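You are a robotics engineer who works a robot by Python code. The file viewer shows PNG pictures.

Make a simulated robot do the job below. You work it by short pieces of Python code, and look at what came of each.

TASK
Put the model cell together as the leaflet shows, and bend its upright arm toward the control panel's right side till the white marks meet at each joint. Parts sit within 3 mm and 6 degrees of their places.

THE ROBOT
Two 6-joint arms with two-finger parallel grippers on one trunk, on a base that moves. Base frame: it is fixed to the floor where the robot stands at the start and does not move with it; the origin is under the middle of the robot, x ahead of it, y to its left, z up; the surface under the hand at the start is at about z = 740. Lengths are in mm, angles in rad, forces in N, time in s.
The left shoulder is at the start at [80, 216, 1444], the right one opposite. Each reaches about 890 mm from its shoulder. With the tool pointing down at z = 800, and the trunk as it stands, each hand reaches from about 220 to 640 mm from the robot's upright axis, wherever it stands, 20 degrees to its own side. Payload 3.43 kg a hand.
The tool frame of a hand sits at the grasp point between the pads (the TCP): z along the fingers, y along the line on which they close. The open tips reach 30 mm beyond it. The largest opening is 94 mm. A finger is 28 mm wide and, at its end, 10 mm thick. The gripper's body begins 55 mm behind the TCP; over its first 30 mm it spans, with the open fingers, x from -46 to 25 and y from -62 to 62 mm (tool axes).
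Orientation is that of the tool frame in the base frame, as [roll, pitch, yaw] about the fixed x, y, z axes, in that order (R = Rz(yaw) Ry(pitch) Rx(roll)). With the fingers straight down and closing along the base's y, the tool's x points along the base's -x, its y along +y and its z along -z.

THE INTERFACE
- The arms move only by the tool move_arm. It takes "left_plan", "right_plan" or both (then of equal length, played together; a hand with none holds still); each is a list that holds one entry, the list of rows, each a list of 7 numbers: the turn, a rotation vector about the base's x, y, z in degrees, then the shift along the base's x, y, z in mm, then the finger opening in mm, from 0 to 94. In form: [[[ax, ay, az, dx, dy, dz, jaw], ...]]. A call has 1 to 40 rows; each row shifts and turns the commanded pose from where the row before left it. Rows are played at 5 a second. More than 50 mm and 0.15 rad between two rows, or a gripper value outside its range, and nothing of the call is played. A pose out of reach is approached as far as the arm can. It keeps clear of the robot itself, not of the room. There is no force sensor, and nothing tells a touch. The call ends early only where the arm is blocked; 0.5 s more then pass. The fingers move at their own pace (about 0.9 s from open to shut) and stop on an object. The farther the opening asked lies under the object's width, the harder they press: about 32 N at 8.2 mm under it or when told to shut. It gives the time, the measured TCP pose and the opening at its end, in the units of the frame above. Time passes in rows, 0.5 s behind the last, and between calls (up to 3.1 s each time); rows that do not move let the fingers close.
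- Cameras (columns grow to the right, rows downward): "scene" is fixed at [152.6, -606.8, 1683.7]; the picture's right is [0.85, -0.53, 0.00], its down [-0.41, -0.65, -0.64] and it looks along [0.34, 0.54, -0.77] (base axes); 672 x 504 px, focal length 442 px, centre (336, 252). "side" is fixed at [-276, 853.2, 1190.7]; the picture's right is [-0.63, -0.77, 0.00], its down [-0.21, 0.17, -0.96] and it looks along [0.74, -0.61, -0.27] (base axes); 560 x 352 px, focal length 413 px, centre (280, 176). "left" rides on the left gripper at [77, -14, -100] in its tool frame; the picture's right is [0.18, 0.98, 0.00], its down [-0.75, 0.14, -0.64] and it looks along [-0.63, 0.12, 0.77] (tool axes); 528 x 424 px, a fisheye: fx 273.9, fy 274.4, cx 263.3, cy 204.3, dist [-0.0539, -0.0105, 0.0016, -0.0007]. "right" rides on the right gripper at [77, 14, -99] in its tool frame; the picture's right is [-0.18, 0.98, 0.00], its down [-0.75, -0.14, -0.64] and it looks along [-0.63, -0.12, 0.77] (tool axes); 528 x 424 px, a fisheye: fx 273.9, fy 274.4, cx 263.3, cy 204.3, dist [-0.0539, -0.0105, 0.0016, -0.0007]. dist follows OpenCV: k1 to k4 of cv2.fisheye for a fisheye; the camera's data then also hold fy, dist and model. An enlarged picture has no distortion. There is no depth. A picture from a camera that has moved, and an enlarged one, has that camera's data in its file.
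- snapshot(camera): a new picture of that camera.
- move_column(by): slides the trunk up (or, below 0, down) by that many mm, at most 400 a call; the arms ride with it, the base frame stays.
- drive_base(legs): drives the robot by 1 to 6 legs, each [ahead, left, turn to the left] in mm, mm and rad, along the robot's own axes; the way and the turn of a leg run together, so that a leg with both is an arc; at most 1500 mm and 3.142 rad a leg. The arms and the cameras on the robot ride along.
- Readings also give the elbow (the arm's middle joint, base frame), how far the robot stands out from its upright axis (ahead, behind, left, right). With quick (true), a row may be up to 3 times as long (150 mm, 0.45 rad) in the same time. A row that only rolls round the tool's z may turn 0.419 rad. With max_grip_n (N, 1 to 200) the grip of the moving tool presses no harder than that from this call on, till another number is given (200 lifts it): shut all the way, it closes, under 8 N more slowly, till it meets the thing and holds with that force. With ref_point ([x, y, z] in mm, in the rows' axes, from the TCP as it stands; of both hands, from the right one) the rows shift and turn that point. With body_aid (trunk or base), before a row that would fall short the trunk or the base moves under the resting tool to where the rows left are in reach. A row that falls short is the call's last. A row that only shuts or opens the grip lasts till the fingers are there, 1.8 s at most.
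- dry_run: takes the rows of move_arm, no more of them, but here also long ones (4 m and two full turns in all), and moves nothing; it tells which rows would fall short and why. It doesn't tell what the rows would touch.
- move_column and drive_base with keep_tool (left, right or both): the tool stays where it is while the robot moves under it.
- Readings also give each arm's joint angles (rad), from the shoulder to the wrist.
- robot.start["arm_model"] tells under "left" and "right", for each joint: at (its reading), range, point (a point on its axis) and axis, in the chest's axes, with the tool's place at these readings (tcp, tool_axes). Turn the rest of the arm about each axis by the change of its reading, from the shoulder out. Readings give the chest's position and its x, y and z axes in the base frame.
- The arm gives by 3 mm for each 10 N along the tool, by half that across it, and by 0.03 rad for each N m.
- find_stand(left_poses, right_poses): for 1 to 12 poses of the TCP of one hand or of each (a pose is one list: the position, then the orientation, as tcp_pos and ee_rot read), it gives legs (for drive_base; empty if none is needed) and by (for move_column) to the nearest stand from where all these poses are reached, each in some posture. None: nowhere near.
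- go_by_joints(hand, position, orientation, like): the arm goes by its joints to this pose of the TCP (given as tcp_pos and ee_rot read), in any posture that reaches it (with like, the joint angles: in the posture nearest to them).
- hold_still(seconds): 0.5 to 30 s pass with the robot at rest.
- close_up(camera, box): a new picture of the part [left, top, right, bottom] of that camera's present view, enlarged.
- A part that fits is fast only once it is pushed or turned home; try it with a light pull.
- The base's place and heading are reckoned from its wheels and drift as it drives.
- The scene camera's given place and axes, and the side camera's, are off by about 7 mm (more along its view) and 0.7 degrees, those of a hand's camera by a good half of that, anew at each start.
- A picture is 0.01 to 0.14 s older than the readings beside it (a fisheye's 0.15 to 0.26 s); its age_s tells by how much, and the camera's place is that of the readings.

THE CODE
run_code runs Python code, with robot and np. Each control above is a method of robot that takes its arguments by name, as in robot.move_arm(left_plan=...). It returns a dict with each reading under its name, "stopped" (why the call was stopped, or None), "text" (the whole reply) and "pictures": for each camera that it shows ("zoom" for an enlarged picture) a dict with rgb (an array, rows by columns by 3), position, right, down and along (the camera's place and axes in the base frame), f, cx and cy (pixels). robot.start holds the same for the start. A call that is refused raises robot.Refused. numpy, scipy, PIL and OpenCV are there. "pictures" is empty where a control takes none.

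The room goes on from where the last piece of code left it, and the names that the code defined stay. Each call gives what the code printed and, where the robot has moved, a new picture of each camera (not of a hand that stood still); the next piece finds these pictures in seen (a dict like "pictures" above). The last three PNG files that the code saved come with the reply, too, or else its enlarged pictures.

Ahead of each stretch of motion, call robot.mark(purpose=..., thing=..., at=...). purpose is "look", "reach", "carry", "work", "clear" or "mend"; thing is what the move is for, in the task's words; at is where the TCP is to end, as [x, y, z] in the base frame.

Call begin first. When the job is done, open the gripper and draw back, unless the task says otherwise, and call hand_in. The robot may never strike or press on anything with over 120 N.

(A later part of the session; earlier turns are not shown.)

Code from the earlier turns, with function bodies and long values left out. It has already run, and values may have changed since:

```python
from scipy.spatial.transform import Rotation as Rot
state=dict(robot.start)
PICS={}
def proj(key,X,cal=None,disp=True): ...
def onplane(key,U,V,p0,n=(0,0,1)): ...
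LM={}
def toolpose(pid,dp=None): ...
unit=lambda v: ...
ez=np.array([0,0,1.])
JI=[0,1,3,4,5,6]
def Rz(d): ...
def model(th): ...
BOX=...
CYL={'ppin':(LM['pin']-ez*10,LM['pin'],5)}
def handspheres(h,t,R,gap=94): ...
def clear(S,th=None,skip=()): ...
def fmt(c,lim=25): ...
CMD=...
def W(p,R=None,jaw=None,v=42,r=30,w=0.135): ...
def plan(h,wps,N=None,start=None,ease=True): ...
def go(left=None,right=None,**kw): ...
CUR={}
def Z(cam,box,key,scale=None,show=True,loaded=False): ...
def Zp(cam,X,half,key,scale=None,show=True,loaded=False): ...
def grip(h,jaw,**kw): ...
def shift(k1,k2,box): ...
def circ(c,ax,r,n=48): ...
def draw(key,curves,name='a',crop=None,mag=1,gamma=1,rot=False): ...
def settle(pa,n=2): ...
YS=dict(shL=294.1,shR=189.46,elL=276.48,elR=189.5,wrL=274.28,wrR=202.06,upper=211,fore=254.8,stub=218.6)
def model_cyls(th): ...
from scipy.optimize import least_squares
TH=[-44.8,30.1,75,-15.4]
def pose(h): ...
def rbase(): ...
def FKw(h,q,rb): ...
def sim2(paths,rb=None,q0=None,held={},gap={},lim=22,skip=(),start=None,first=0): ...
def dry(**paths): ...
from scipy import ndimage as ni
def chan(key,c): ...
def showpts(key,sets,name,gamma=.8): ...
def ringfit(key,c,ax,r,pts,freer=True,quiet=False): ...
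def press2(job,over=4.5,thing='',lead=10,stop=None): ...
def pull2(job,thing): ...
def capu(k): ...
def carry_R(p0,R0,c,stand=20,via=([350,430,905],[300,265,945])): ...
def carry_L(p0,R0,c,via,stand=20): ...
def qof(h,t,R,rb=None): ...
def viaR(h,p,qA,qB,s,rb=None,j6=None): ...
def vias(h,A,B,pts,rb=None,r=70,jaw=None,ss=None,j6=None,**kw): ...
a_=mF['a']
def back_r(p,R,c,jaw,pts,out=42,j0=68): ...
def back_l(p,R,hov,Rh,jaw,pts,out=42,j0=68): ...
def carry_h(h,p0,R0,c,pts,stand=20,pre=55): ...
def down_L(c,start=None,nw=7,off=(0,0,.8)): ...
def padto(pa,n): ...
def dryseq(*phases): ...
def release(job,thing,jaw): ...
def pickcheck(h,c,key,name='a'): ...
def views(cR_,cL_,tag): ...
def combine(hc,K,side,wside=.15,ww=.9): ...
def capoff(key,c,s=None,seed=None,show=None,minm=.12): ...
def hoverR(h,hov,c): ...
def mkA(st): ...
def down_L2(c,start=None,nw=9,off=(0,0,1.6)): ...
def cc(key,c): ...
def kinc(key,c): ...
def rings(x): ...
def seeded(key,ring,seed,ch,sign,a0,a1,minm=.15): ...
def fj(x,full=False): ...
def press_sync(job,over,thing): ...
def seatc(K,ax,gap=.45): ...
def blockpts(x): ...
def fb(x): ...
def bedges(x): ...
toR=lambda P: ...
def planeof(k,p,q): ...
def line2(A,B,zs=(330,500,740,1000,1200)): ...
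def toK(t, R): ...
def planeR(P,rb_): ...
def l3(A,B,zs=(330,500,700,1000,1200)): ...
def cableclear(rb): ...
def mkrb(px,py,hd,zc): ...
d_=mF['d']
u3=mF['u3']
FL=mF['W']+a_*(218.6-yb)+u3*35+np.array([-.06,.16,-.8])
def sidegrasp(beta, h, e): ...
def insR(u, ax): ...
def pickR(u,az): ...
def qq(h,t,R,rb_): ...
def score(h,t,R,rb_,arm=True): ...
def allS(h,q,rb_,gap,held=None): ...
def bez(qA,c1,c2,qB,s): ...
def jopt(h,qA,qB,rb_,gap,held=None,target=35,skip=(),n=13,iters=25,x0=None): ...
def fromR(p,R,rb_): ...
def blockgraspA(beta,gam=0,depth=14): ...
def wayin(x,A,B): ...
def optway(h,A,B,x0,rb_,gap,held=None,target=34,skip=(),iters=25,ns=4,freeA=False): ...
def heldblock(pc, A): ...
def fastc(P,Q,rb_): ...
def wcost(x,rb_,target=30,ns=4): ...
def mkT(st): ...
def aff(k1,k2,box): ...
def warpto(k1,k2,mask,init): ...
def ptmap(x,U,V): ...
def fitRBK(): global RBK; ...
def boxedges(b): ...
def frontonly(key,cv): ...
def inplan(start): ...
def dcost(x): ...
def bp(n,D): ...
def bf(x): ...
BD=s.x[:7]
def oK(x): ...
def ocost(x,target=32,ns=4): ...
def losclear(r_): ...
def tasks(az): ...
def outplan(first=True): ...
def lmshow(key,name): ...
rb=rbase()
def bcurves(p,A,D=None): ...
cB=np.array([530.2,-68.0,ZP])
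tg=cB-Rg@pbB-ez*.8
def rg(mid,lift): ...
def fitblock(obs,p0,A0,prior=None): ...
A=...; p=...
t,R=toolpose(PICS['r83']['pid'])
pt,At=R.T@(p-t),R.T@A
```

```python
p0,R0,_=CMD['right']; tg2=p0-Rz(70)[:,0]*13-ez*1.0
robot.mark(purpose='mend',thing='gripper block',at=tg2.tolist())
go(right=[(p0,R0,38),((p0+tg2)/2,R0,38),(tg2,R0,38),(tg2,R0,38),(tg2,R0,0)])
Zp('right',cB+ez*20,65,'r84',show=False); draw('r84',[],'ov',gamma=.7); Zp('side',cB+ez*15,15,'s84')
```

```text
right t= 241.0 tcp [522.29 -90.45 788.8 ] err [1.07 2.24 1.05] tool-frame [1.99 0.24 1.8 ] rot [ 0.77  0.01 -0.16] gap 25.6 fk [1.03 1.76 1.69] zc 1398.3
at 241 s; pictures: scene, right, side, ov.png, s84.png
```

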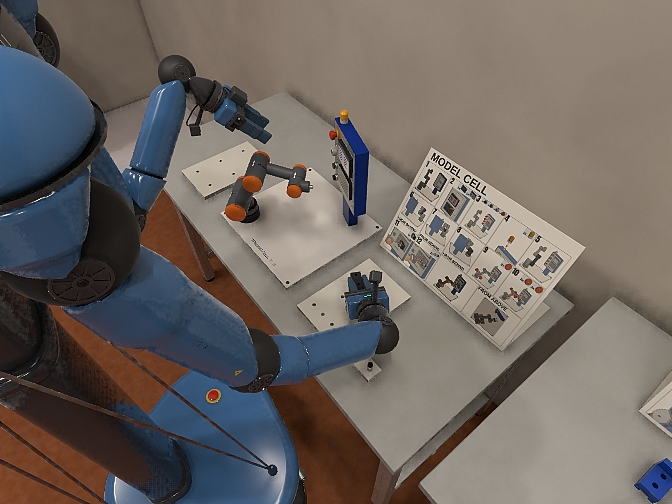

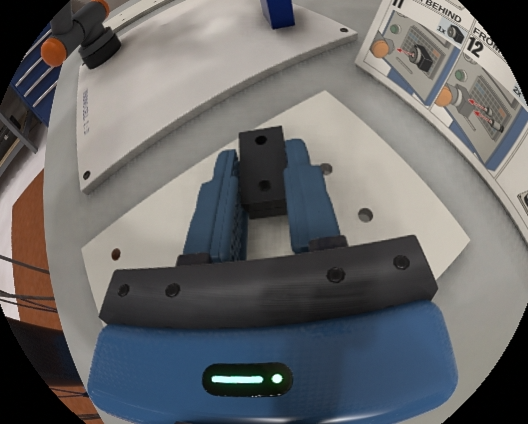

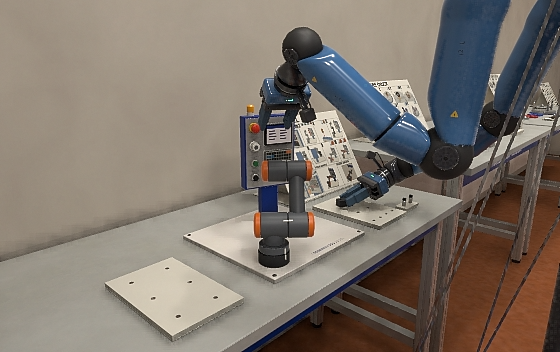

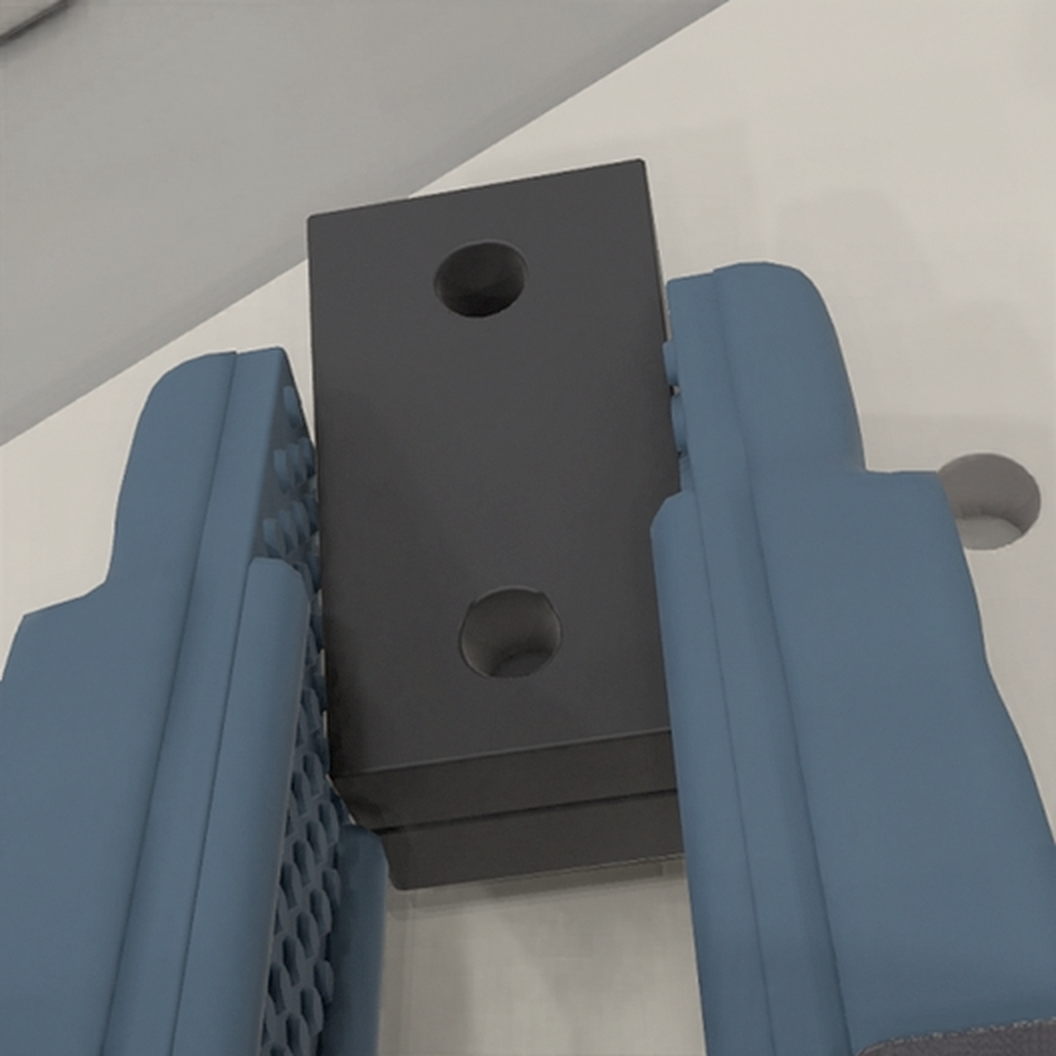

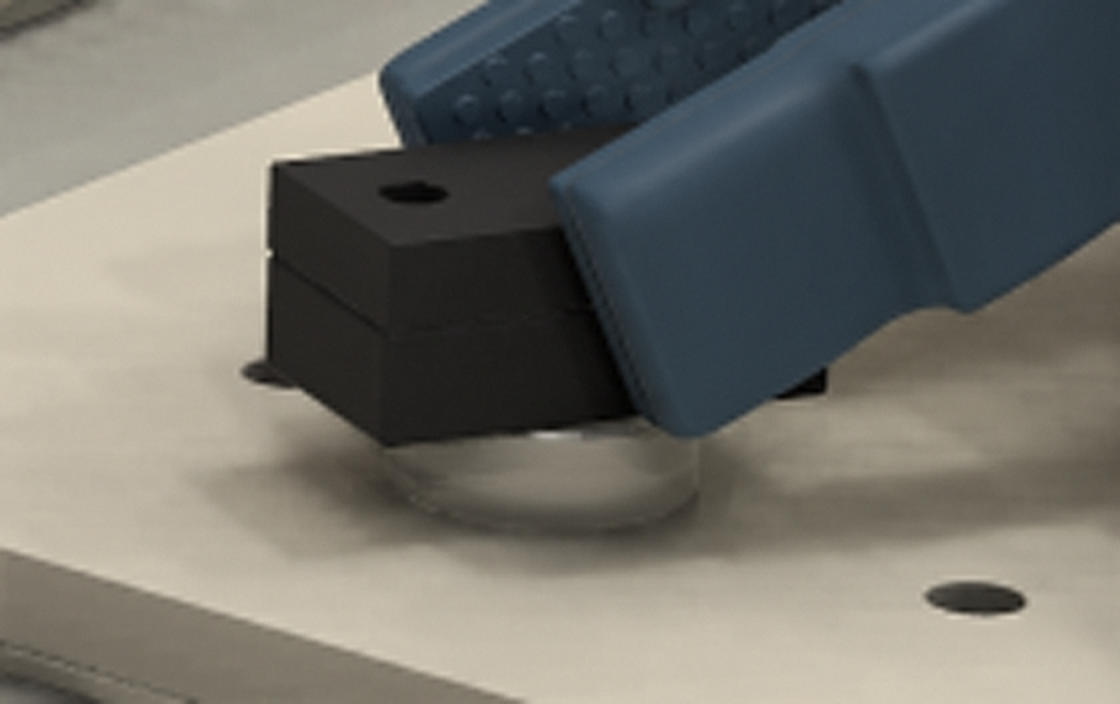

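```python
o=dict(tNL=(307,216),tFL=(644,158),tNR=(331,777),hL=(481,279),hR=(510,632),bNR=(397,890))
p,A=fitblock({'r84':o},cB,Rz(-20)); t,R=toolpose(PICS['r84']['pid']); hbp,hbA=R.T@(p-t),R.T@A
print(p,np.degrees(Rot.from_matrix(A@Rz(20)).as_rotvec()),'tool',hbp,hbA,'corner',hbA.T@(np.array([-12.3,0,27.5])-hbp))
draw('r84',bcurves(p,A),'ov',gamma=.7)
HB=heldblock(hbp,hbA); BOX.pop('block'); CYL.pop('collar')
print('FL',FL,'u3',u3,'a_',a_,d_)
# block frame when mounted: z=u3, y=a_ (far end to the left)
yb=unit(a_-(a_@u3)*u3); AM=np.stack([np.cross(yb,u3),yb,u3],1); RiB=AM@hbA.T; tiB=FL-RiB@hbp; print(RiB,tiB,qq('right',tiB,RiB,rb))
for so,lat in[(0,0),(12,0),(14,0),(16,0),(14,30),(14,50),(20,50),(20,80)]:
    P=tiB+u3*so-a_*lat; S=np.r_[handspheres('right',P,RiB,25.6),np.c_[HB[:,:3]@RiB.T+P,HB[:,3],np.full(len(HB),6)]]
    print(so,lat,fmt(clear(S),30),qq('right',P,RiB,rb)[JI])
```

```text
max res 1.6 sd [0.16 0.3  0.32] [0.3  0.31 0.15]
[530.61 -67.51 754.21] [-0.06  0.33 -0.49] tool [-21.29   0.06  36.53] [[-0.01  0.41  0.91]
 [ 1.    0.01  0.  ]
 [-0.01  0.91 -0.41]] corner [-0.06 -4.54 11.9 ]
FL [527.85 160.49 920.03] u3 [ 0.79 -0.61  0.01] a_ [0.61 0.79 0.  ] [ 0.79 -0.61  0.  ]
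[[ 0.97  0.01  0.23]
 [-0.23  0.    0.97]
 [ 0.01 -1.    0.  ]] [540.25 120.08 920.18] [-0.44  0.4   0.    0.77  1.88 -0.97  2.63]
0 0  [-0.44  0.4   0.77  1.88 -0.97  2.63]
12 0  [-0.41  0.42  0.72  1.87 -0.99  2.62]
14 0  [-0.41  0.43  0.72  1.87 -1.    2.62]
16 0  [-0.4   0.43  0.71  1.87 -1.    2.61]
14 30  [-0.37  0.32  0.9   1.81 -1.01  2.7 ]
14 50  [-0.35  0.25  0.99  1.78 -1.02  2.74]
20 50  [-0.34  0.27  0.97  1.78 -1.03  2.74]
20 80  [-0.3   0.18  1.09  1.75 -1.07  2.79]
at 241 s; pictures: ov.png
```

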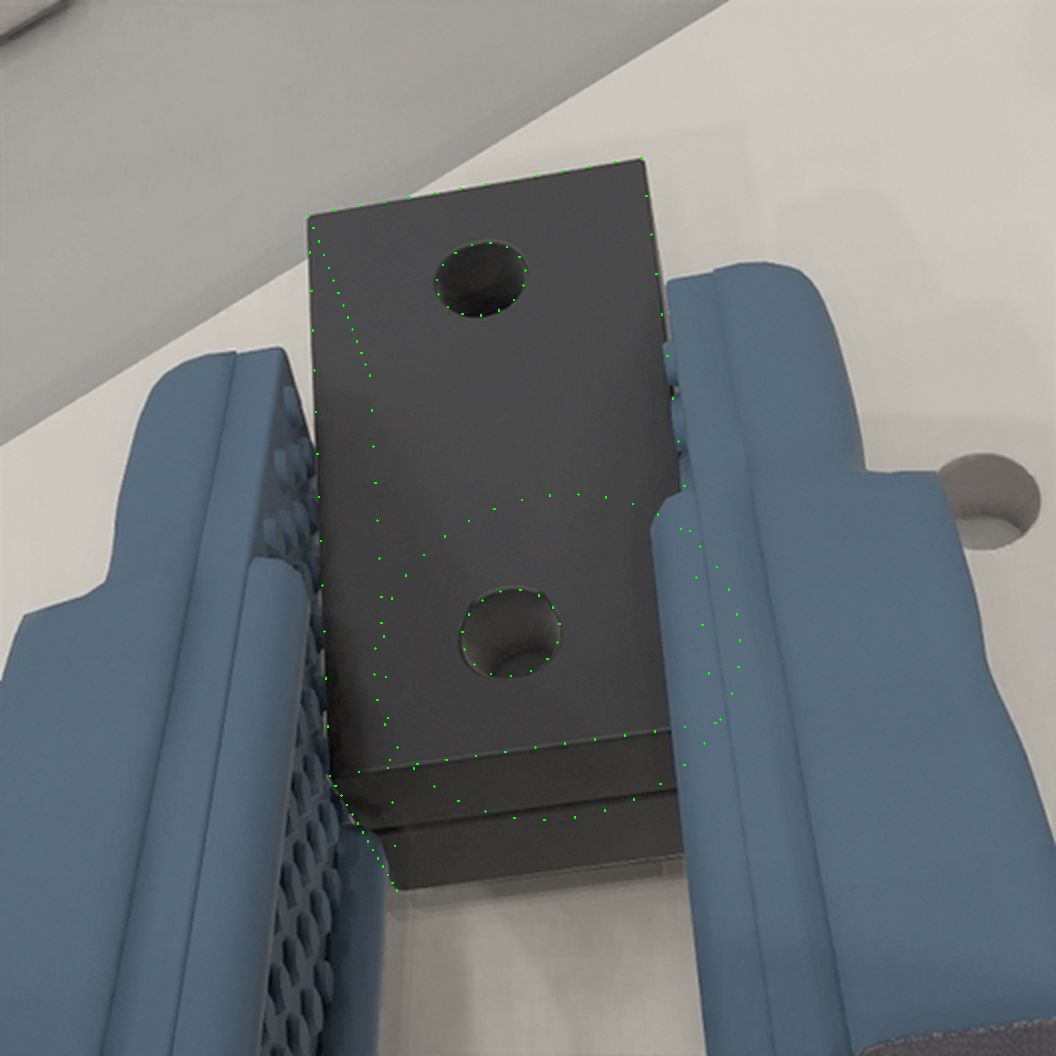

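```python
m=model(TH); print(YS)
print('from flange',YS['stub']-(FL-m['W'])@m['a'],'from caps',[YS[n]-(LM['k'+n]-m[k])@m['a'] for n,k in[('shL','S'),('shR','S'),('elL','E'),('elR','E'),('wrL','W'),('wrR','W')]])
yb=float(YS['stub']-(FL-m['W'])@m['a'])
for so,lat in[(0,0),(12,0),(14,0),(16,0),(14,30),(14,50),(20,50),(20,80)]:
    P=tiB+u3*so-a_*lat; S=np.r_[handspheres('right',P,RiB,25.6),np.c_[HB[:,:3]@RiB.T+P,HB[:,3],np.full(len(HB),6)]]
    print(so,lat,fmt(clear(S),40))
mc=model_cyls(TH); Zp('scene',FL,24,'c85',show=False)
draw('c85',[circ(FL,u3,15.3,40),circ(FL+u3*8.2,u3,5,20),circ(FL,u3,5,20)]+[circ(mc[n][i],a_,mc[n][2],50) for n in('wr',) for i in(0,1)],'ov')
```

```text
{'shL': 294.1, 'shR': 189.46, 'elL': 276.48, 'elR': 189.5, 'wrL': 274.28, 'wrR': 202.06, 'upper': 211, 'fore': 254.8, 'stub': 218.6}
from flange 263.7094489360068 from caps [np.float64(263.8), np.float64(263.8), np.float64(263.8), np.float64(263.8), np.float64(263.8), np.float64(263.8)]
0 0 stub:-2(held) mpin:-2(held) wr:15(held) fore:35(held)
12 0 mpin:2(held) stub:10(held) wr:27(held)
14 0 mpin:4(held) stub:12(held) wr:29(held)
16 0 mpin:6(held) stub:14(held) wr:31(held) kbm:39(finger)
14 30 mpin:11(held) stub:12(held) wr:29(held)
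14 50 stub:24(held) mpin:28(held) wr:31(held)
20 50 stub:28(held) mpin:31(held) wr:36(held)
20 80
at 241 s; pictures: ov.png
```

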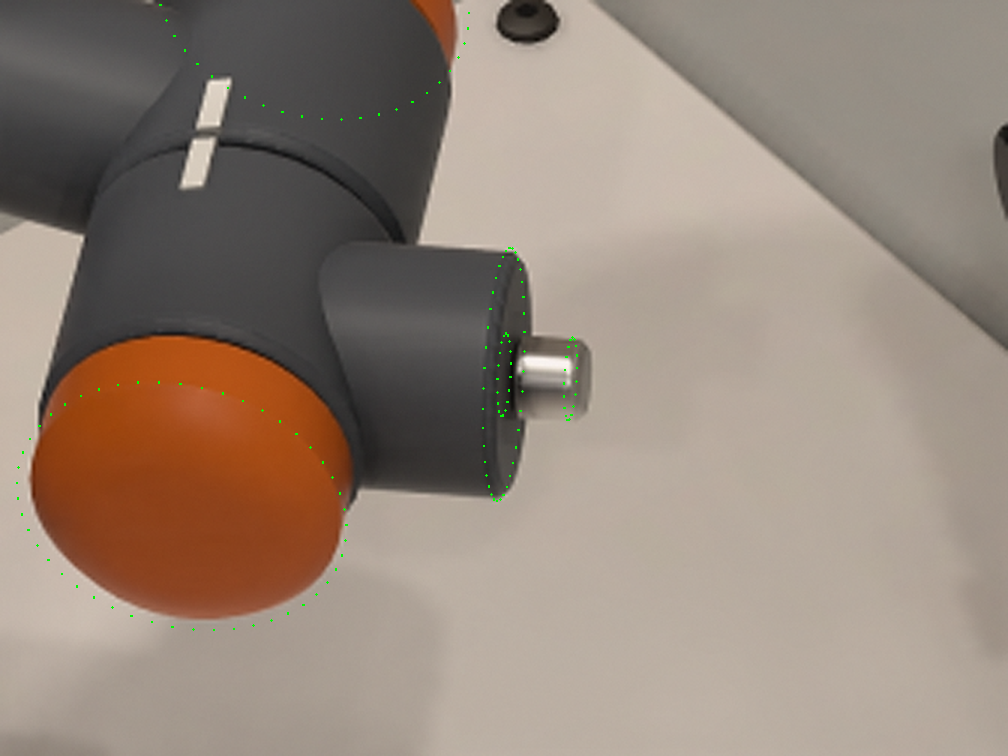

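```python
yb=263.8
Z('left',[195,55,245,105],'l85',show=False)
A=(CMD['right'][0].copy(),CMD['right'][1].copy()); P1=tiB+u3*22-a_*62-ez*4; P2=tiB+u3*18
ws=[W(A[0]+ez*22,v=16,r=14)]+vias('right',(A[0]+ez*22,A[1]),(P1,RiB),[(515,-45,868)],r=60,ss=[.5])+[W(P1,RiB,r=35),W(P2,v=18)]
pa=plan('right',ws)
q=sim2({'right':pa},held={'right':HB},gap={'right':25.6},lim=45)
for P,Q,j in pa: print(P,np.round(qq('right',P,Q,rb)[JI],2))
draw('l85',[circ(FL+u3*.5,u3,15.3,60)],'ov',gamma=.8)
```

```text
Traceback (most recent call last):
  File "code24", line 18, in Z
    NP[cam]+=1; pid=cam+str(NP[cam]); CUR[cam]=(sig,pid); TP[pid]=best(cam,p['position'],loaded); GAP[pid]=state[cam+'_finger_gap']
                                                                  ~~~~^^^^^^^^^^^^^^^^^^^^^^^^^^
  File "code90", line 42, in best
    t,R=pose(h); f=FKw(h,state[h+'_joint angles'],rbase()); p,Q,_=CMD[h]
                   ~~~^^^^^^^^^^^^^^^^^^^^^^^^^^^^^^^^^^^^
  File "code90", line 16, in FKw
    p,R,_,_=FK(h,q,np.zeros(3)); Rb=rodr(ez,rb[2]); return Rb@p+[rb[0],rb[1],rb[3]],Rb@R
            ~~^^^^^^^^^^^^^^^^^
  File "code16", line 9, in FK
    m=AM[h]; R=np.eye(3); t=np.zeros(3); pts=[];axs=[]
      ~~^^^
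IndexError: only integers, slices (`:`), ellipsis (`...`), numpy.newaxis (`None`) and integer or boolean arrays are valid indices
at 241 s; pictures: 476_zoom.png
```

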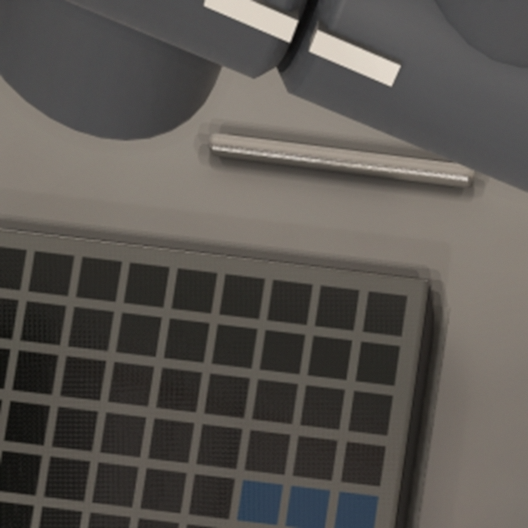

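```python
import linecache,types,re
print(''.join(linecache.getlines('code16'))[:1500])
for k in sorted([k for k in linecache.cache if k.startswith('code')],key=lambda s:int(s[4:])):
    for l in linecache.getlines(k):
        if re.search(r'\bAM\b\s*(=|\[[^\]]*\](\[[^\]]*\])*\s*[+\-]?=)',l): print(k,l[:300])
used={}
def names(co):
    import dis
    s={i.argval for i in dis.get_instructions(co) if i.opname=='LOAD_GLOBAL'}
    for c_ in co.co_consts:
        if isinstance(c_,types.CodeType): s|=names(c_)
    return s
for k,v in list(globals().items()):
    if isinstance(v,types.FunctionType) and v.__code__.co_filename.startswith('code'):
        for n_ in names(v.__code__): used.setdefault(n_,[]).append(k)
mine='c Rm hs rbL tg Rg Bp t0 res xw2 K st pa pb q uv P cs A hf n p X e a b r Xb eb e1 e2 e3 Lf A0 x0 xm Mp tips tg0 Rg0 R1 bx by_ tm bp BO bf s r_ BD hbp hbA HB SS xo cam T po S3 r1 leg p1 pids tt RR_ cB Rs ts azB t0_ A1 B1 qA qB rg o p0 R0 tg2 AM yb m mc S im d t R q1 q2 s1 s2 cl be gam dz H x y az k v f u i j Q sh pt At P0 so lat'.split()
print({n_:used[n_] for n_ in mine if n_ in used})
```

```text
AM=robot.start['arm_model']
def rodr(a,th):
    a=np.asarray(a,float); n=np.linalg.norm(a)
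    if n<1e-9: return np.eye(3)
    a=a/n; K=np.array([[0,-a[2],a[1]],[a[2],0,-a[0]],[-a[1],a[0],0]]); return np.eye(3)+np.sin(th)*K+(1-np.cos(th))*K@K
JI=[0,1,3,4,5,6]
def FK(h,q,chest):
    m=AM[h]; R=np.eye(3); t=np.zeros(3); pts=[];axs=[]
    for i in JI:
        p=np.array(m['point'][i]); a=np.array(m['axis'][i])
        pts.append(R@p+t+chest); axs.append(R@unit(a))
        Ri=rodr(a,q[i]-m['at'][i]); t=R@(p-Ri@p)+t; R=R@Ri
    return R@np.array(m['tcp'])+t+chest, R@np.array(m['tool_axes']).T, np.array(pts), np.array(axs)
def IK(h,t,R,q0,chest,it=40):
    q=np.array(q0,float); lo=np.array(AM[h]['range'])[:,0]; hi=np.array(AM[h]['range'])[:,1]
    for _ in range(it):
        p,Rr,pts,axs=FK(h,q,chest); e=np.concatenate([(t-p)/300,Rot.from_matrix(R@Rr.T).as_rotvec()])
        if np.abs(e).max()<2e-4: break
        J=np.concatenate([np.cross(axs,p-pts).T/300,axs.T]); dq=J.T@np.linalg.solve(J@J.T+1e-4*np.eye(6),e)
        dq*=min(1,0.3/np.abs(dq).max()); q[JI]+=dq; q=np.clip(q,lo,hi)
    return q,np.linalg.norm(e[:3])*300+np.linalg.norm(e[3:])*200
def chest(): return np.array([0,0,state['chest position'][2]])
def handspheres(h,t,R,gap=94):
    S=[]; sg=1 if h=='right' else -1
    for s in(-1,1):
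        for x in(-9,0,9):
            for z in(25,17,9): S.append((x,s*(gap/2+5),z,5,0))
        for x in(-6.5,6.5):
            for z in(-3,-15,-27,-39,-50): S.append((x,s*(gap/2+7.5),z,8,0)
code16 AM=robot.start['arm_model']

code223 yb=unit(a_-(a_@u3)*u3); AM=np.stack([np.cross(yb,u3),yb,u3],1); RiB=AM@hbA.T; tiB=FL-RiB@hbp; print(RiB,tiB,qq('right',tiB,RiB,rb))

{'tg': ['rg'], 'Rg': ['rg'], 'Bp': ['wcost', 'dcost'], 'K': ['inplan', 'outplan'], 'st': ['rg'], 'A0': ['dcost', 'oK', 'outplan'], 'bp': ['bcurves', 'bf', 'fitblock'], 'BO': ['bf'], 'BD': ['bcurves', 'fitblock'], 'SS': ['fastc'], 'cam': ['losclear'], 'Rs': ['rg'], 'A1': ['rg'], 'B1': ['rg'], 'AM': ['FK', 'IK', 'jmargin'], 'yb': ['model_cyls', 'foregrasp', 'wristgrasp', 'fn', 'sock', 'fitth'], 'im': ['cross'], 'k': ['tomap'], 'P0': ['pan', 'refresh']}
at 241 s; pictures: none, as the robot has not moved
```

```python
AMB=AM.copy(); AM=robot.start['arm_model']; CUR.pop('left',None); print(used.get('refresh'),used.get('pan'))
print(FKw('right',state['right_joint angles'],rbase())[0],pose('right')[0])
Z('left',[180,45,250,115],'l85',show=False)
A=(CMD['right'][0].copy(),CMD['right'][1].copy()); P1=tiB+u3*22-a_*62-ez*4; P2=tiB+u3*18
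ws=[W(A[0]+ez*22,v=16,r=14)]+vias('right',(A[0]+ez*22,A[1]),(P1,RiB),[(515,-45,868)],r=60,ss=[.5])+[W(P1,RiB,r=35),W(P2,v=18)]
pa=plan('right',ws)
q=sim2({'right':pa},held={'right':HB},gap={'right':25.6},lim=45)
for P,Q,j in pa: print(P,np.round(qq('right',P,Q,rb)[JI],2))
draw('l85',[circ(FL+u3*.5,u3,15.3,60)],'ov',gamma=.8)
```

```text
None ['refresh']
[522.24 -90.93 789.44] [522.29 -90.45 788.8 ]
right: rows 18 ikerr 0.0 jm 0.30 dq 0.12 |j6| 1.00 q [-0.4   0.44  0.7   1.87 -1.    2.61] | mpin:7(held) tray:11(held) stub:16(held) table:22(held) wr:33(held) kbm:37(finger) scm:45(finger)
   arms apart (161, 17)
[521.21 -92.69 798.8 ] [-0.01  0.17  0.99  1.28 -1.09  1.31]
[520.84 -89.83 812.26] [-0.01  0.15  1.05  1.27 -1.11  1.4 ]
[520.01 -83.45 821.03] [-0.02  0.14  1.07  1.3  -1.12  1.5 ]
[518.96 -75.36 830.92] [-0.03  0.14  1.08  1.34 -1.12  1.61]
[517.91 -67.2  840.81] [-0.05  0.13  1.1   1.38 -1.12  1.73]
[517.07 -58.09 850.49] [-0.07  0.13  1.11  1.43 -1.12  1.85]
[516.55 -47.5  859.81] [-0.09  0.12  1.12  1.47 -1.11  1.97]
[516.35 -35.54 868.74] [-0.12  0.13  1.13  1.51 -1.1   2.09]
[516.47 -22.24 877.24] [-0.15  0.13  1.13  1.54 -1.09  2.21]
[516.89  -7.72 885.3 ] [-0.18  0.15  1.11  1.58 -1.08  2.33]
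[517.59   7.88 892.92] [-0.21  0.17  1.09  1.62 -1.08  2.44]
[518.37  23.77 900.41] [-0.25  0.19  1.06  1.66 -1.07  2.54]
[519.81  40.32 907.81] [-0.28  0.22  1.03  1.71 -1.06  2.64]
[523.85  56.4  913.31] [-0.31  0.25  0.98  1.76 -1.05  2.69]
[530.51  71.9  916.86] [-0.34  0.29  0.93  1.79 -1.03  2.71]
[539.58  86.74 918.55] [-0.37  0.34  0.85  1.82 -1.02  2.68]
[549.27 101.25 919.66] [-0.39  0.4   0.76  1.85 -1.01  2.64]
[554.54 109.13 920.27] [-0.4   0.44  0.7   1.87 -1.    2.61]
at 241 s; pictures: ov.png
```

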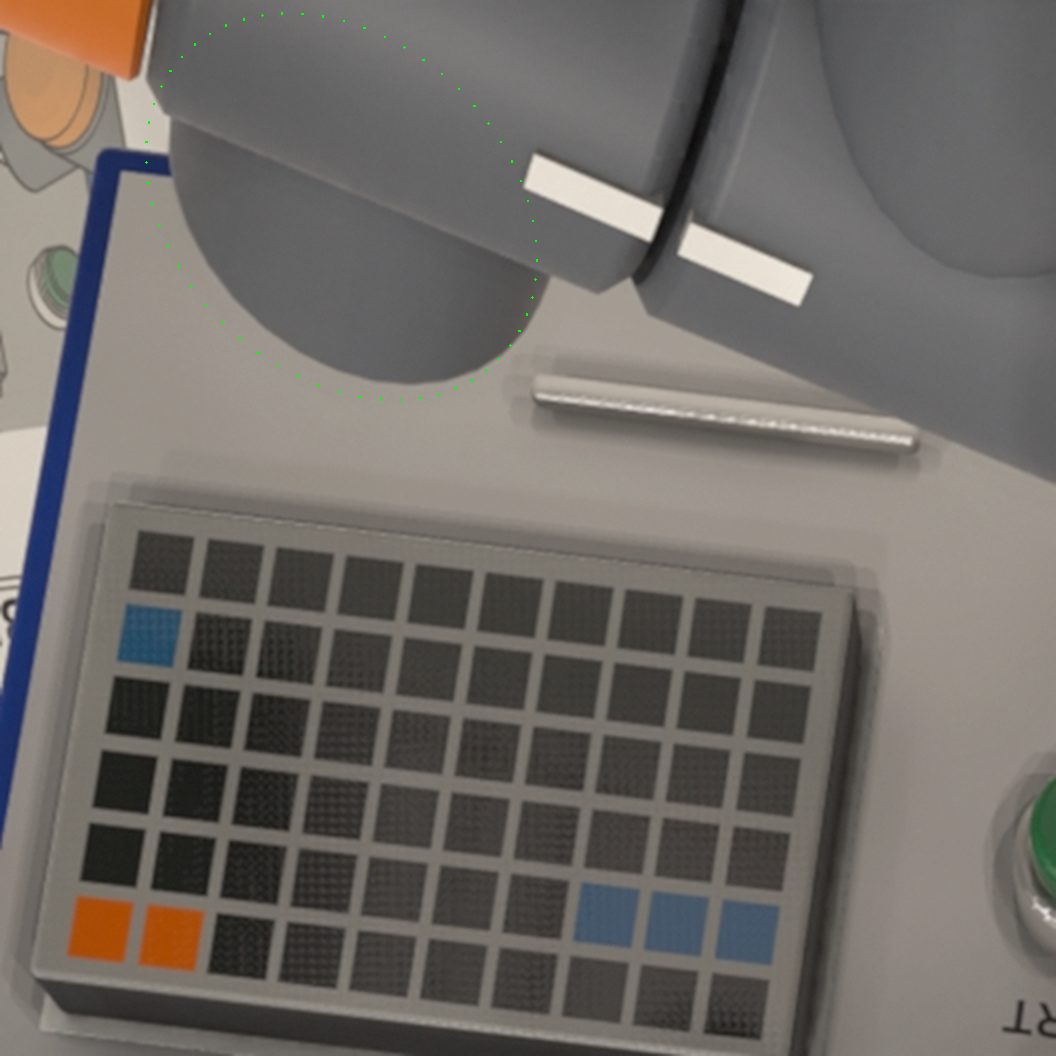

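```python
robot.mark(purpose='carry',thing='gripper block',at=tiB.tolist())
if dry(right=pa):
    go(right=settle(pa,3)); print(state['right_joint angles'])
    Zp('scene',FL+u3*18,24,'c86',show=False); Z('left',[180,45,250,115],'l86',show=False)
    t,R=pose('right'); Zp('right',t+R@(hbp+hbA@[0,0,20]),65,'r86',show=False); t,R=toolpose(PICS['r86']['pid']); pB,AB=t+R@hbp,R@hbA
    print('collar rel',AMB.T@(pB-FL),np.degrees(Rot.from_matrix(AMB.T@AB).as_rotvec()))
    draw('c86',bcurves(pB,AB),'a'); draw('l86',bcurves(pB,AB),'b',gamma=.8); draw('r86',bcurves(pB,AB),'c',gamma=.7)
```

```text
every row is in reach
right t= 245.3 tcp [555.32 110.9  922.2 ] err [0.78 1.77 1.93] tool-frame [ 0.37 -1.92  1.91] rot [ 0.31  0.28 -0.6 ] gap 25.6 fk [-0.33  1.41  2.16] zc 1398.3
[-0.407, 0.428, 0.0, 0.723, 1.88, -0.986, 2.62]
collar rel [-1.99  1.78 17.02] [0.49 0.24 0.05]
at 245 s; pictures: scene, right, side, a.png, b.png, c.png
```

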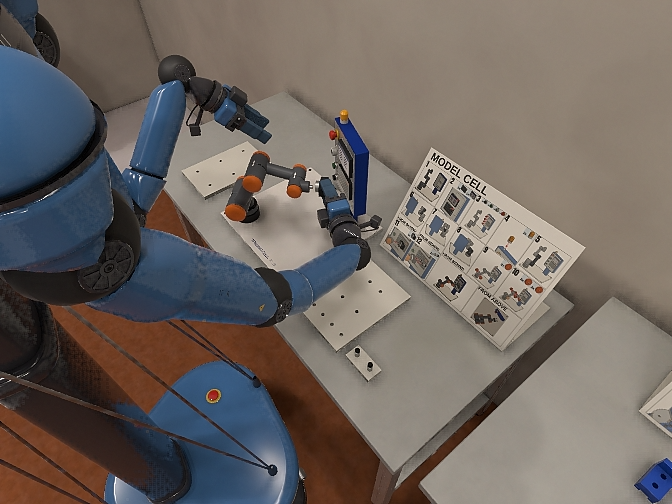

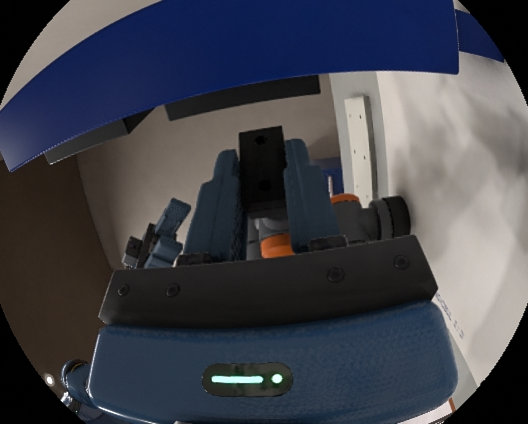

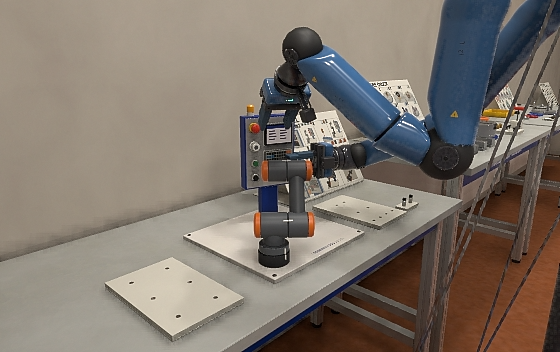

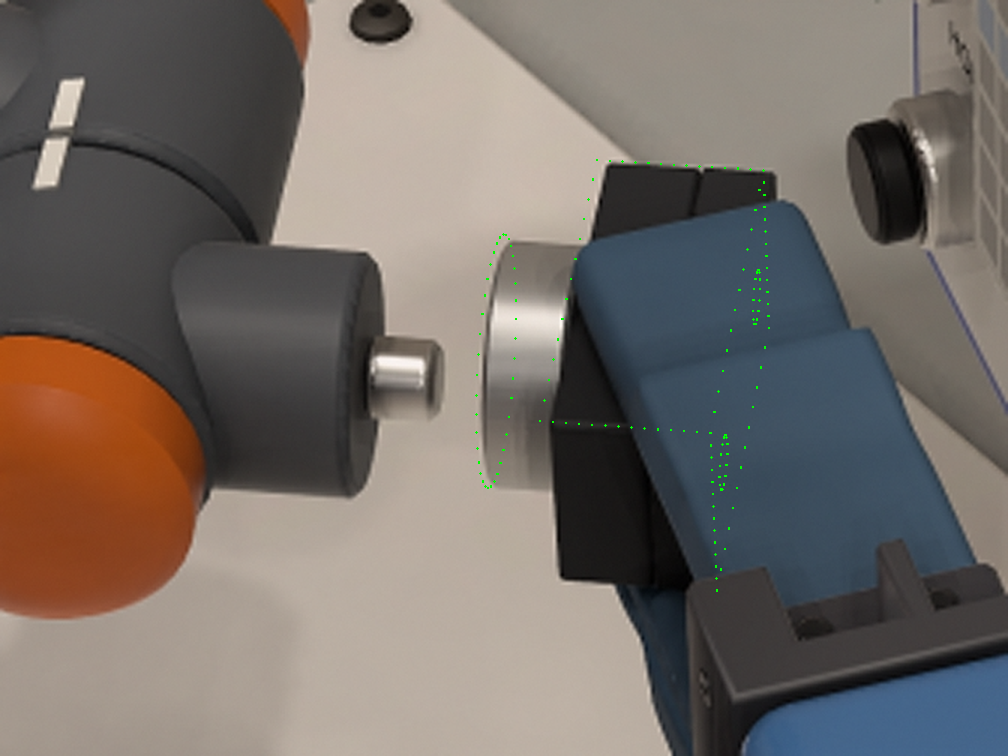

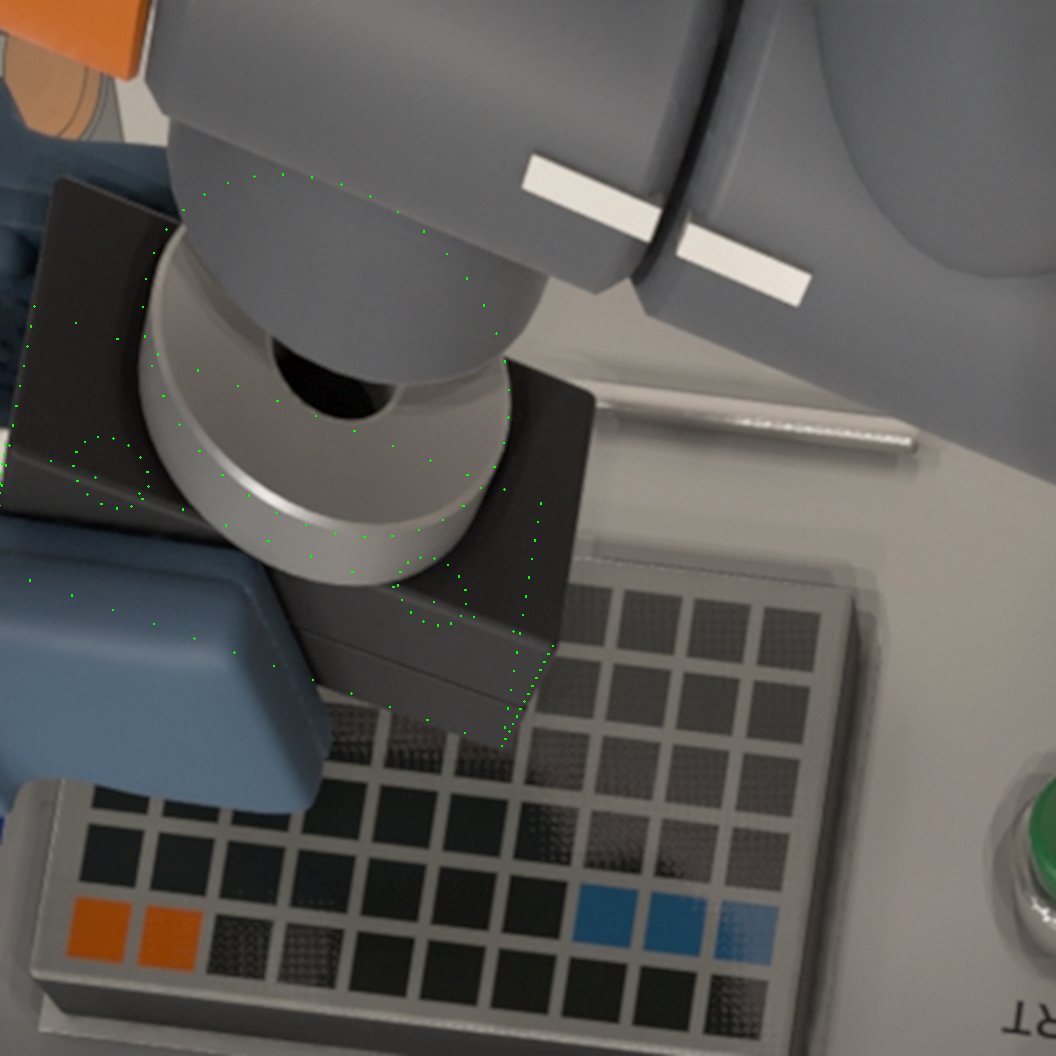

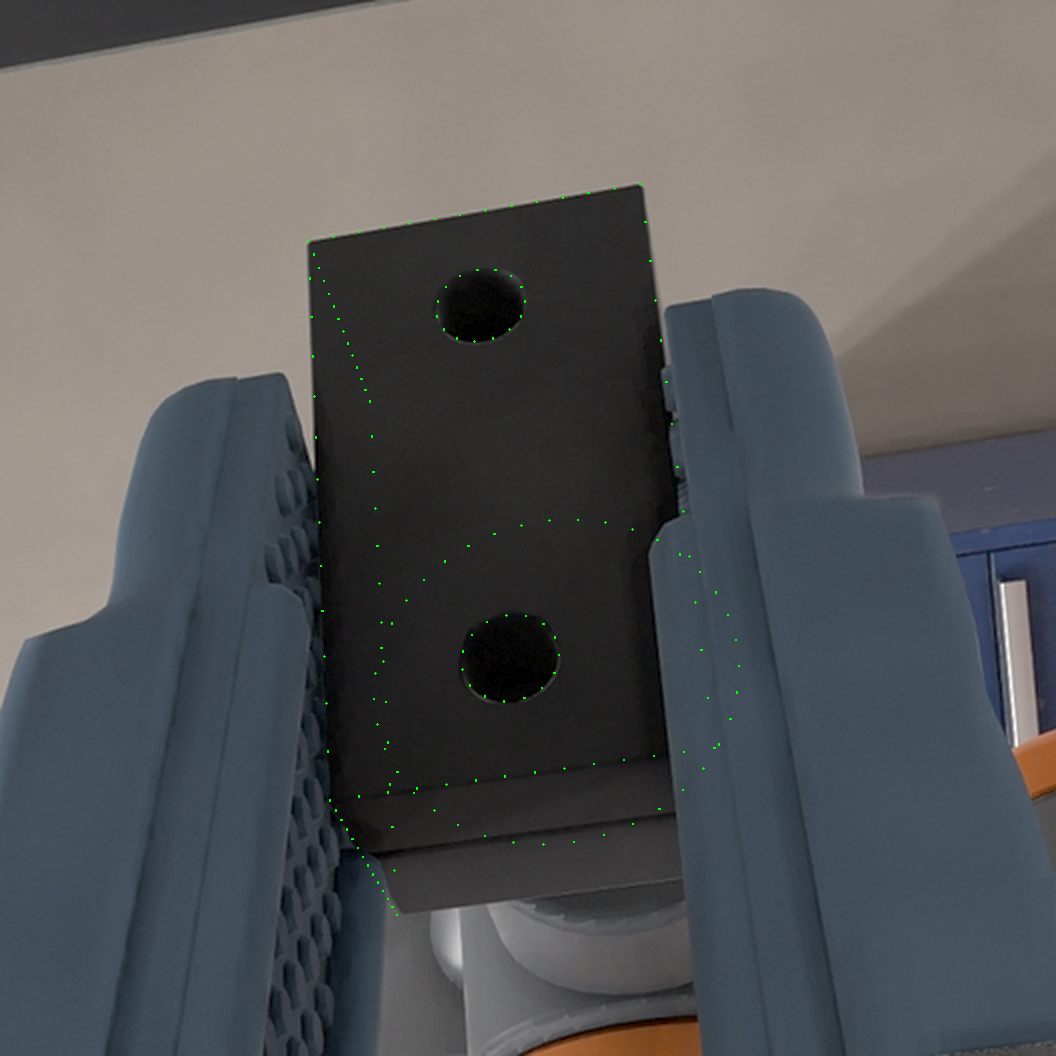

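```python
draw('c86',[],'a',crop=(280,190,640,540),mag=3); draw('l86',[],'b',crop=(100,60,620,620),mag=2,gamma=.7)
```

```text
at 245 s; pictures: a.png, b.png
```

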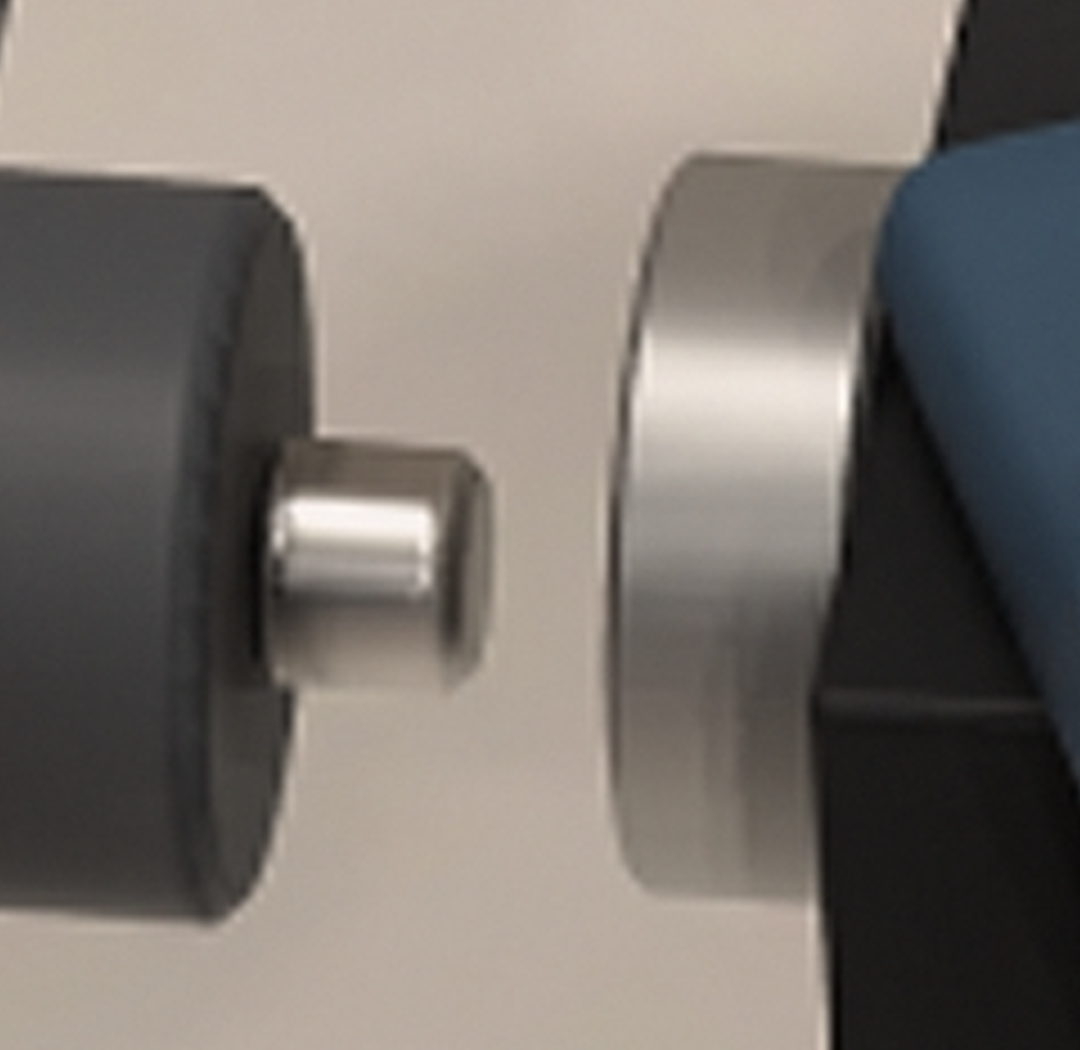

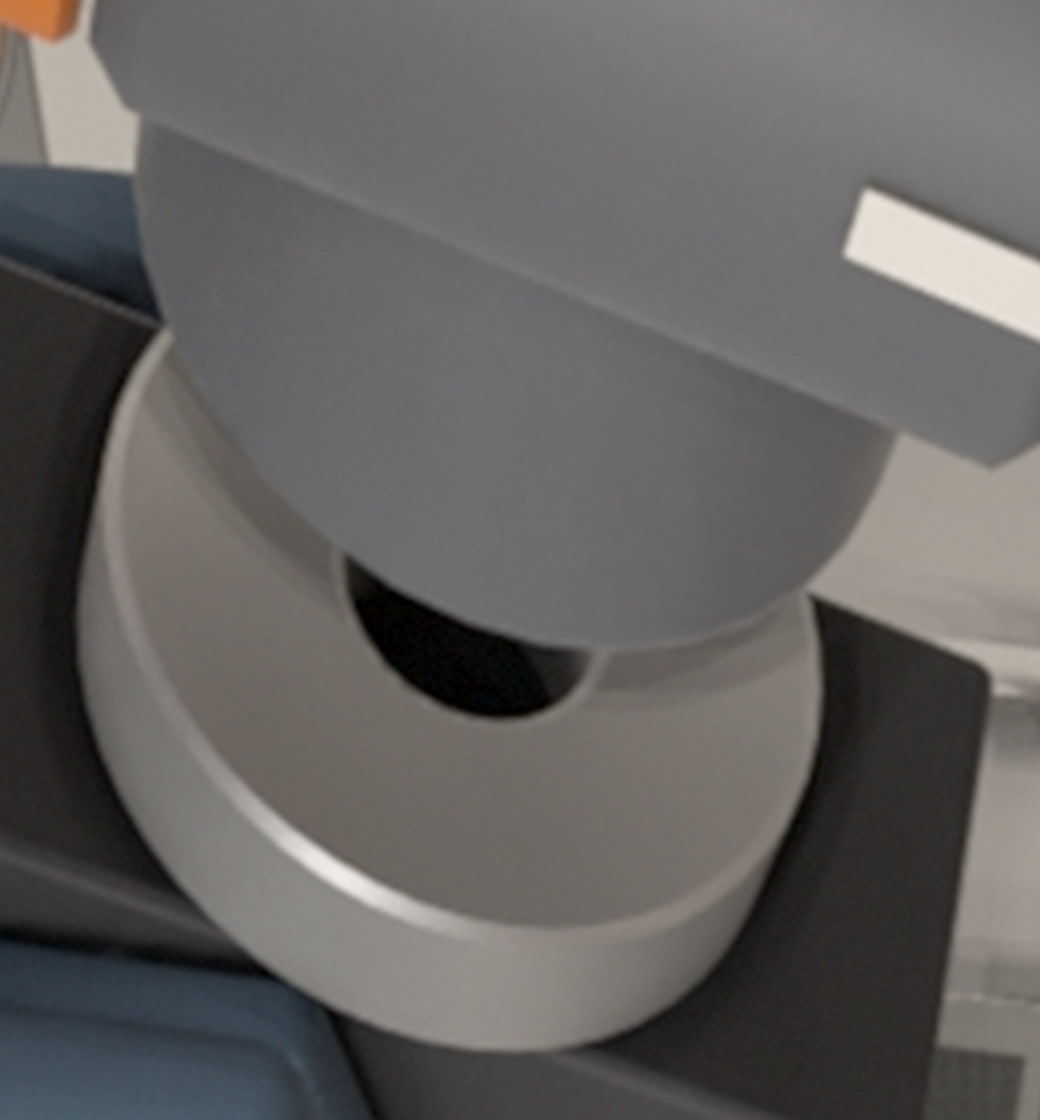

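```python
def hull(key,c,ax,prof):
    uv=np.concatenate([proj(key,circ(c+ax*s_,ax,r_,120)) for s_,r_ in prof]); from scipy.spatial import ConvexHull
    return ConvexHull(uv).equations
def hdist(eq,pts): d=pts@eq[:,:2].T+eq[:,2]; return d.max(1),eq[d.argmax(1),:2]
def snapn(key,pts,N,win=3,c='g',sm=.6):
    s=PICS[key]['scale']; im=ni.gaussian_filter(chan(key,c),sm); ts=np.arange(-win,win+.01,.25); out=[]
    for q,n_ in zip(pts,N):
        t_=np.array([-n_[1],n_[0]]); pr=np.mean([ni.map_coordinates(im,((q+t_*k+ts[:,None]*n_)/s-.5)[:,::-1].T,order=3,mode='nearest',prefilter=False) for k in(-2,0,2)],0)
        g=np.abs(np.gradient(pr)); w=np.clip(g-g.max()*.7,0,None); out.append(q+n_*(w*ts).sum()/w.sum())
    return np.array(out)
ca=lambda L:np.array(L)/3+[280,190]; cb=lambda L:np.array(L)/2+[100,60]
PT={('c86','stub'):ca([(50,171),(150,179),(240,186),(290,215),(305,270),(314,350),(315,420),(295,710),(285,790),(265,870),(240,908),(180,922),(100,916),(20,909)]),
('c86','pin'):ca([(340,441),(440,448),(490,500),(494,560),(488,630),(470,675),(420,695),(330,690)]),
('c86','col'):ca([(720,155),(800,160),(880,166),(660,185),(640,250),(620,370),(607,520),(604,680),(610,800),(625,870),(680,897),(780,903)]),
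('l86','stub'):cb([(137,180),(150,290),(200,400),(270,490),(400,590),(520,636),(640,650),(760,622),(830,565),(880,470)]),
('l86','col'):cb([(150,350),(110,420),(90,530),(78,630),(100,750),(160,860),(260,960),(400,1035),(520,1050),(640,1020),(730,935),(790,820),(822,700),(815,620)]),
('l86','hole'):cb([(343,580),(370,650),(440,703),(500,717),(560,700),(590,660)])}
def shapes(x):
    F=FL+AMB@x[0:3]; C=F+AMB@x[3:6]; rs,ch,rp,Lp,cp,rc,cc,hc,rh=x[6:15]
    return {'stub':(F,u3,[(-25,rs),(-ch,rs),(0,rs-ch)]),'pin':(F,u3,[(-2,rp),(Lp-cp,rp),(Lp,rp-cp)]),'col':(C,AB[:,2],[(0,rc-cc),(cc,rc),(hc,rc)]),'hole':(C,AB[:,2],[(cc*.9,rh)])}
def sres(x,PT):
    sh=shapes(x); return {k:hdist(hull(k[0],*sh[k[1]]),P-(x[15:17] if k[0][0]=='l' else 0)) for k,P in PT.items()}
xs0=np.r_[0,0,1,-2,1.8,17,15,1.3,5,8.5,1,15.2,.5,9.4,5.3,0,0]; sg=np.r_[3,3,3,9,9,9,1,.4,1,2,.5,1,.2,.15,.5,8,8]
def sfit(PT,x0):
    s=least_squares(lambda x:np.r_[np.concatenate([v[0] for v in sres(x,PT).values()])/.7,(x-xs0)/sg],x0,loss='soft_l1',diff_step=None); sd=np.sqrt(np.diag(np.linalg.pinv(s.jac.T@s.jac))); return s.x,sd
x,sd=sfit(PT,xs0); print(x,sd)
r_=sres(x,PT); PT2={k:snapn(k[0],P,r_[k][1],2) for k,P in PT.items()}
xS,sd=sfit(PT2,x); print(xS,sd); print({k:v[0].round(1) for k,v in sres(xS,PT2).items()})
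```

```text
[ 0.43  0.4   1.03 -2.3   1.1  16.43 14.87  0.88  5.    9.01  1.   14.99  0.35  9.57  5.32  8.35 -3.05] [0.59 0.65 0.15 0.1  0.08 0.09 0.04 0.15 0.08 0.1  0.18 0.04 0.18 0.19 0.05 9.75 4.58]
[ 0.52  0.53  0.98 -2.24  1.17 16.49 14.91  1.01  4.97  9.04  0.94 15.02  0.51  9.53  5.28  6.32 -2.  ] [0.51 0.56 0.14 0.09 0.07 0.09 0.04 0.14 0.05 0.1  0.16 0.03 0.15 0.15 0.04 8.35 3.88]
{('c86', 'stub'): array([-0.1,  0.7, -0.4,  0.7,  0.6,  0.7,  0.2, -1. , -0.6, -0.4,  0.1, -0.6,  0.1, -0.7]), ('c86', 'pin'): array([ 0. , -1. ,  0.2,  0. , -0.2,  0. , -0. ,  0.9]), ('c86', 'col'): array([-1.1, -0.5, -0.9, -0.3,  0.3,  1.3,  0.2, -0.3, -0.1, -0.9, -0.3, -1.4]), ('l86', 'stub'): array([ 0.3, -0.1,  1.3, -0.4,  0. , -0.9, -0.1,  0.8, -0.5,  0.4]), ('l86', 'col'): array([-0.2,  0.9,  0.3, -0.2,  0.3,  0. ,  0.2,  0.1,  0. ,  0.1, -0.9,  0.9,  0.8,  0.2]), ('l86', 'hole'): array([-0.2,  0.3, -0.1, -0.2,  0.3, -0. ])}
at 245 s; pictures: none, as the robot has not moved
```

```python
def remeasure(keys,x,PTold,dc,win=4,quiet=False):
    # predict the collar's outline after a step dc, snap to it, refit
    x=x.copy(); sh0=shapes(x); x[3:6]+=dc; sh1=shapes(x); PTn={}
    for (k,n),P in PTold.items():
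        kn=keys[k[0]]; off=x[15:17] if k[0]=='l' else 0
        P1=P+(proj(kn,sh1[n][0])[0]-proj(k,sh0[n][0])[0]); d,N=hdist(hull(kn,*sh1[n]),P1-off); P1=P1-N*d[:,None]
        if n in('col','hole') and k[0]=='l':
            keep=hdist(hull(kn,*sh1['stub']),P1-off)[0]>14; P1,N=P1[keep],N[keep]
        if len(P1): PTn[(kn,n)]=snapn(kn,P1,N,win)
    return PTn,x
p0,R0,_=CMD['right']; dc=np.array([2.24,-1.17,-5.3]); p1=p0+AMB@dc
go(right=[((p0+p1)/2,R0,0),(p1,R0,0),(p1,R0,0),(p1,R0,0)])
Zp('scene',FL+u3*18,24,'c87',show=False); Z('left',[180,45,250,115],'l87',show=False); PICS['l87']['pid']=PICS['l86']['pid']
print('left shift',shift('l86','l87',(600,620,850,1000)),shift('l86','l87',(480,60,900,330)),'scene',shift('c86','c87',(20,60,380,600)))
PT3,x=remeasure({'c':'c87','l':'l87'},xS,PT2,dc,win=6)
showpts('c87',[v for k,v in PT3.items() if k[0]=='c87'],'a'); showpts('l87',[v for k,v in PT3.items() if k[0]=='l87'],'b')
x3,sd=sfit(PT3,x); print(x3,sd); print({k:v[0].round(1) for k,v in sres(x3,PT3).items()})
```

```text
right t= 246.2 tcp [550.34 113.84 919.2 ] err [0.71 2.42 1.2 ] tool-frame [ 0.15 -1.19  2.53] rot [ 0.31  0.28 -0.6 ] gap 25.6 fk [0.42 1.34 2.23] zc 1398.3
left shift [ 0.58 -0.61] [ 0.8  -0.34] scene [0.02 0.01]
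[ 0.57  0.66  0.94 -0.28  0.05 11.66 14.96  0.99  4.89  9.49  1.27 14.99  0.67  9.33  5.3   6.28 -3.25] [0.51 0.57 0.14 0.09 0.07 0.1  0.04 0.14 0.06 0.13 0.19 0.04 0.17 0.14 0.5  8.47 3.95]
{('c87', 'stub'): array([-1. , -0.1, -1.2,  0.2,  0.5,  0.7,  0.2, -0.8, -0.5, -0.4,  0.1, -0.7,  0.1, -0.7]), ('c87', 'pin'): array([ 0.3, -0.8,  1.4,  0.2, -8.1, -0.2, -0.4,  1.9]), ('c87', 'col'): array([-0. , -1. ,  0.2, -0.3, -0.4,  0.1,  8.1,  0.2, -0.6, -0.2, -0.4, -0.5]), ('l87', 'stub'): array([ 0.9,  6.1, -0.7, -0.3, -0. , -0.4,  0.1,  0.3,  1.6,  0.1]), ('l87', 'col'): array([ 0.5,  0.3, -0.1,  0. , -0.1, -0. , -0.2,  0. ,  0.2, -0.3,  1.1])}
at 246 s; pictures: scene, right, side, a.png, b.png
```

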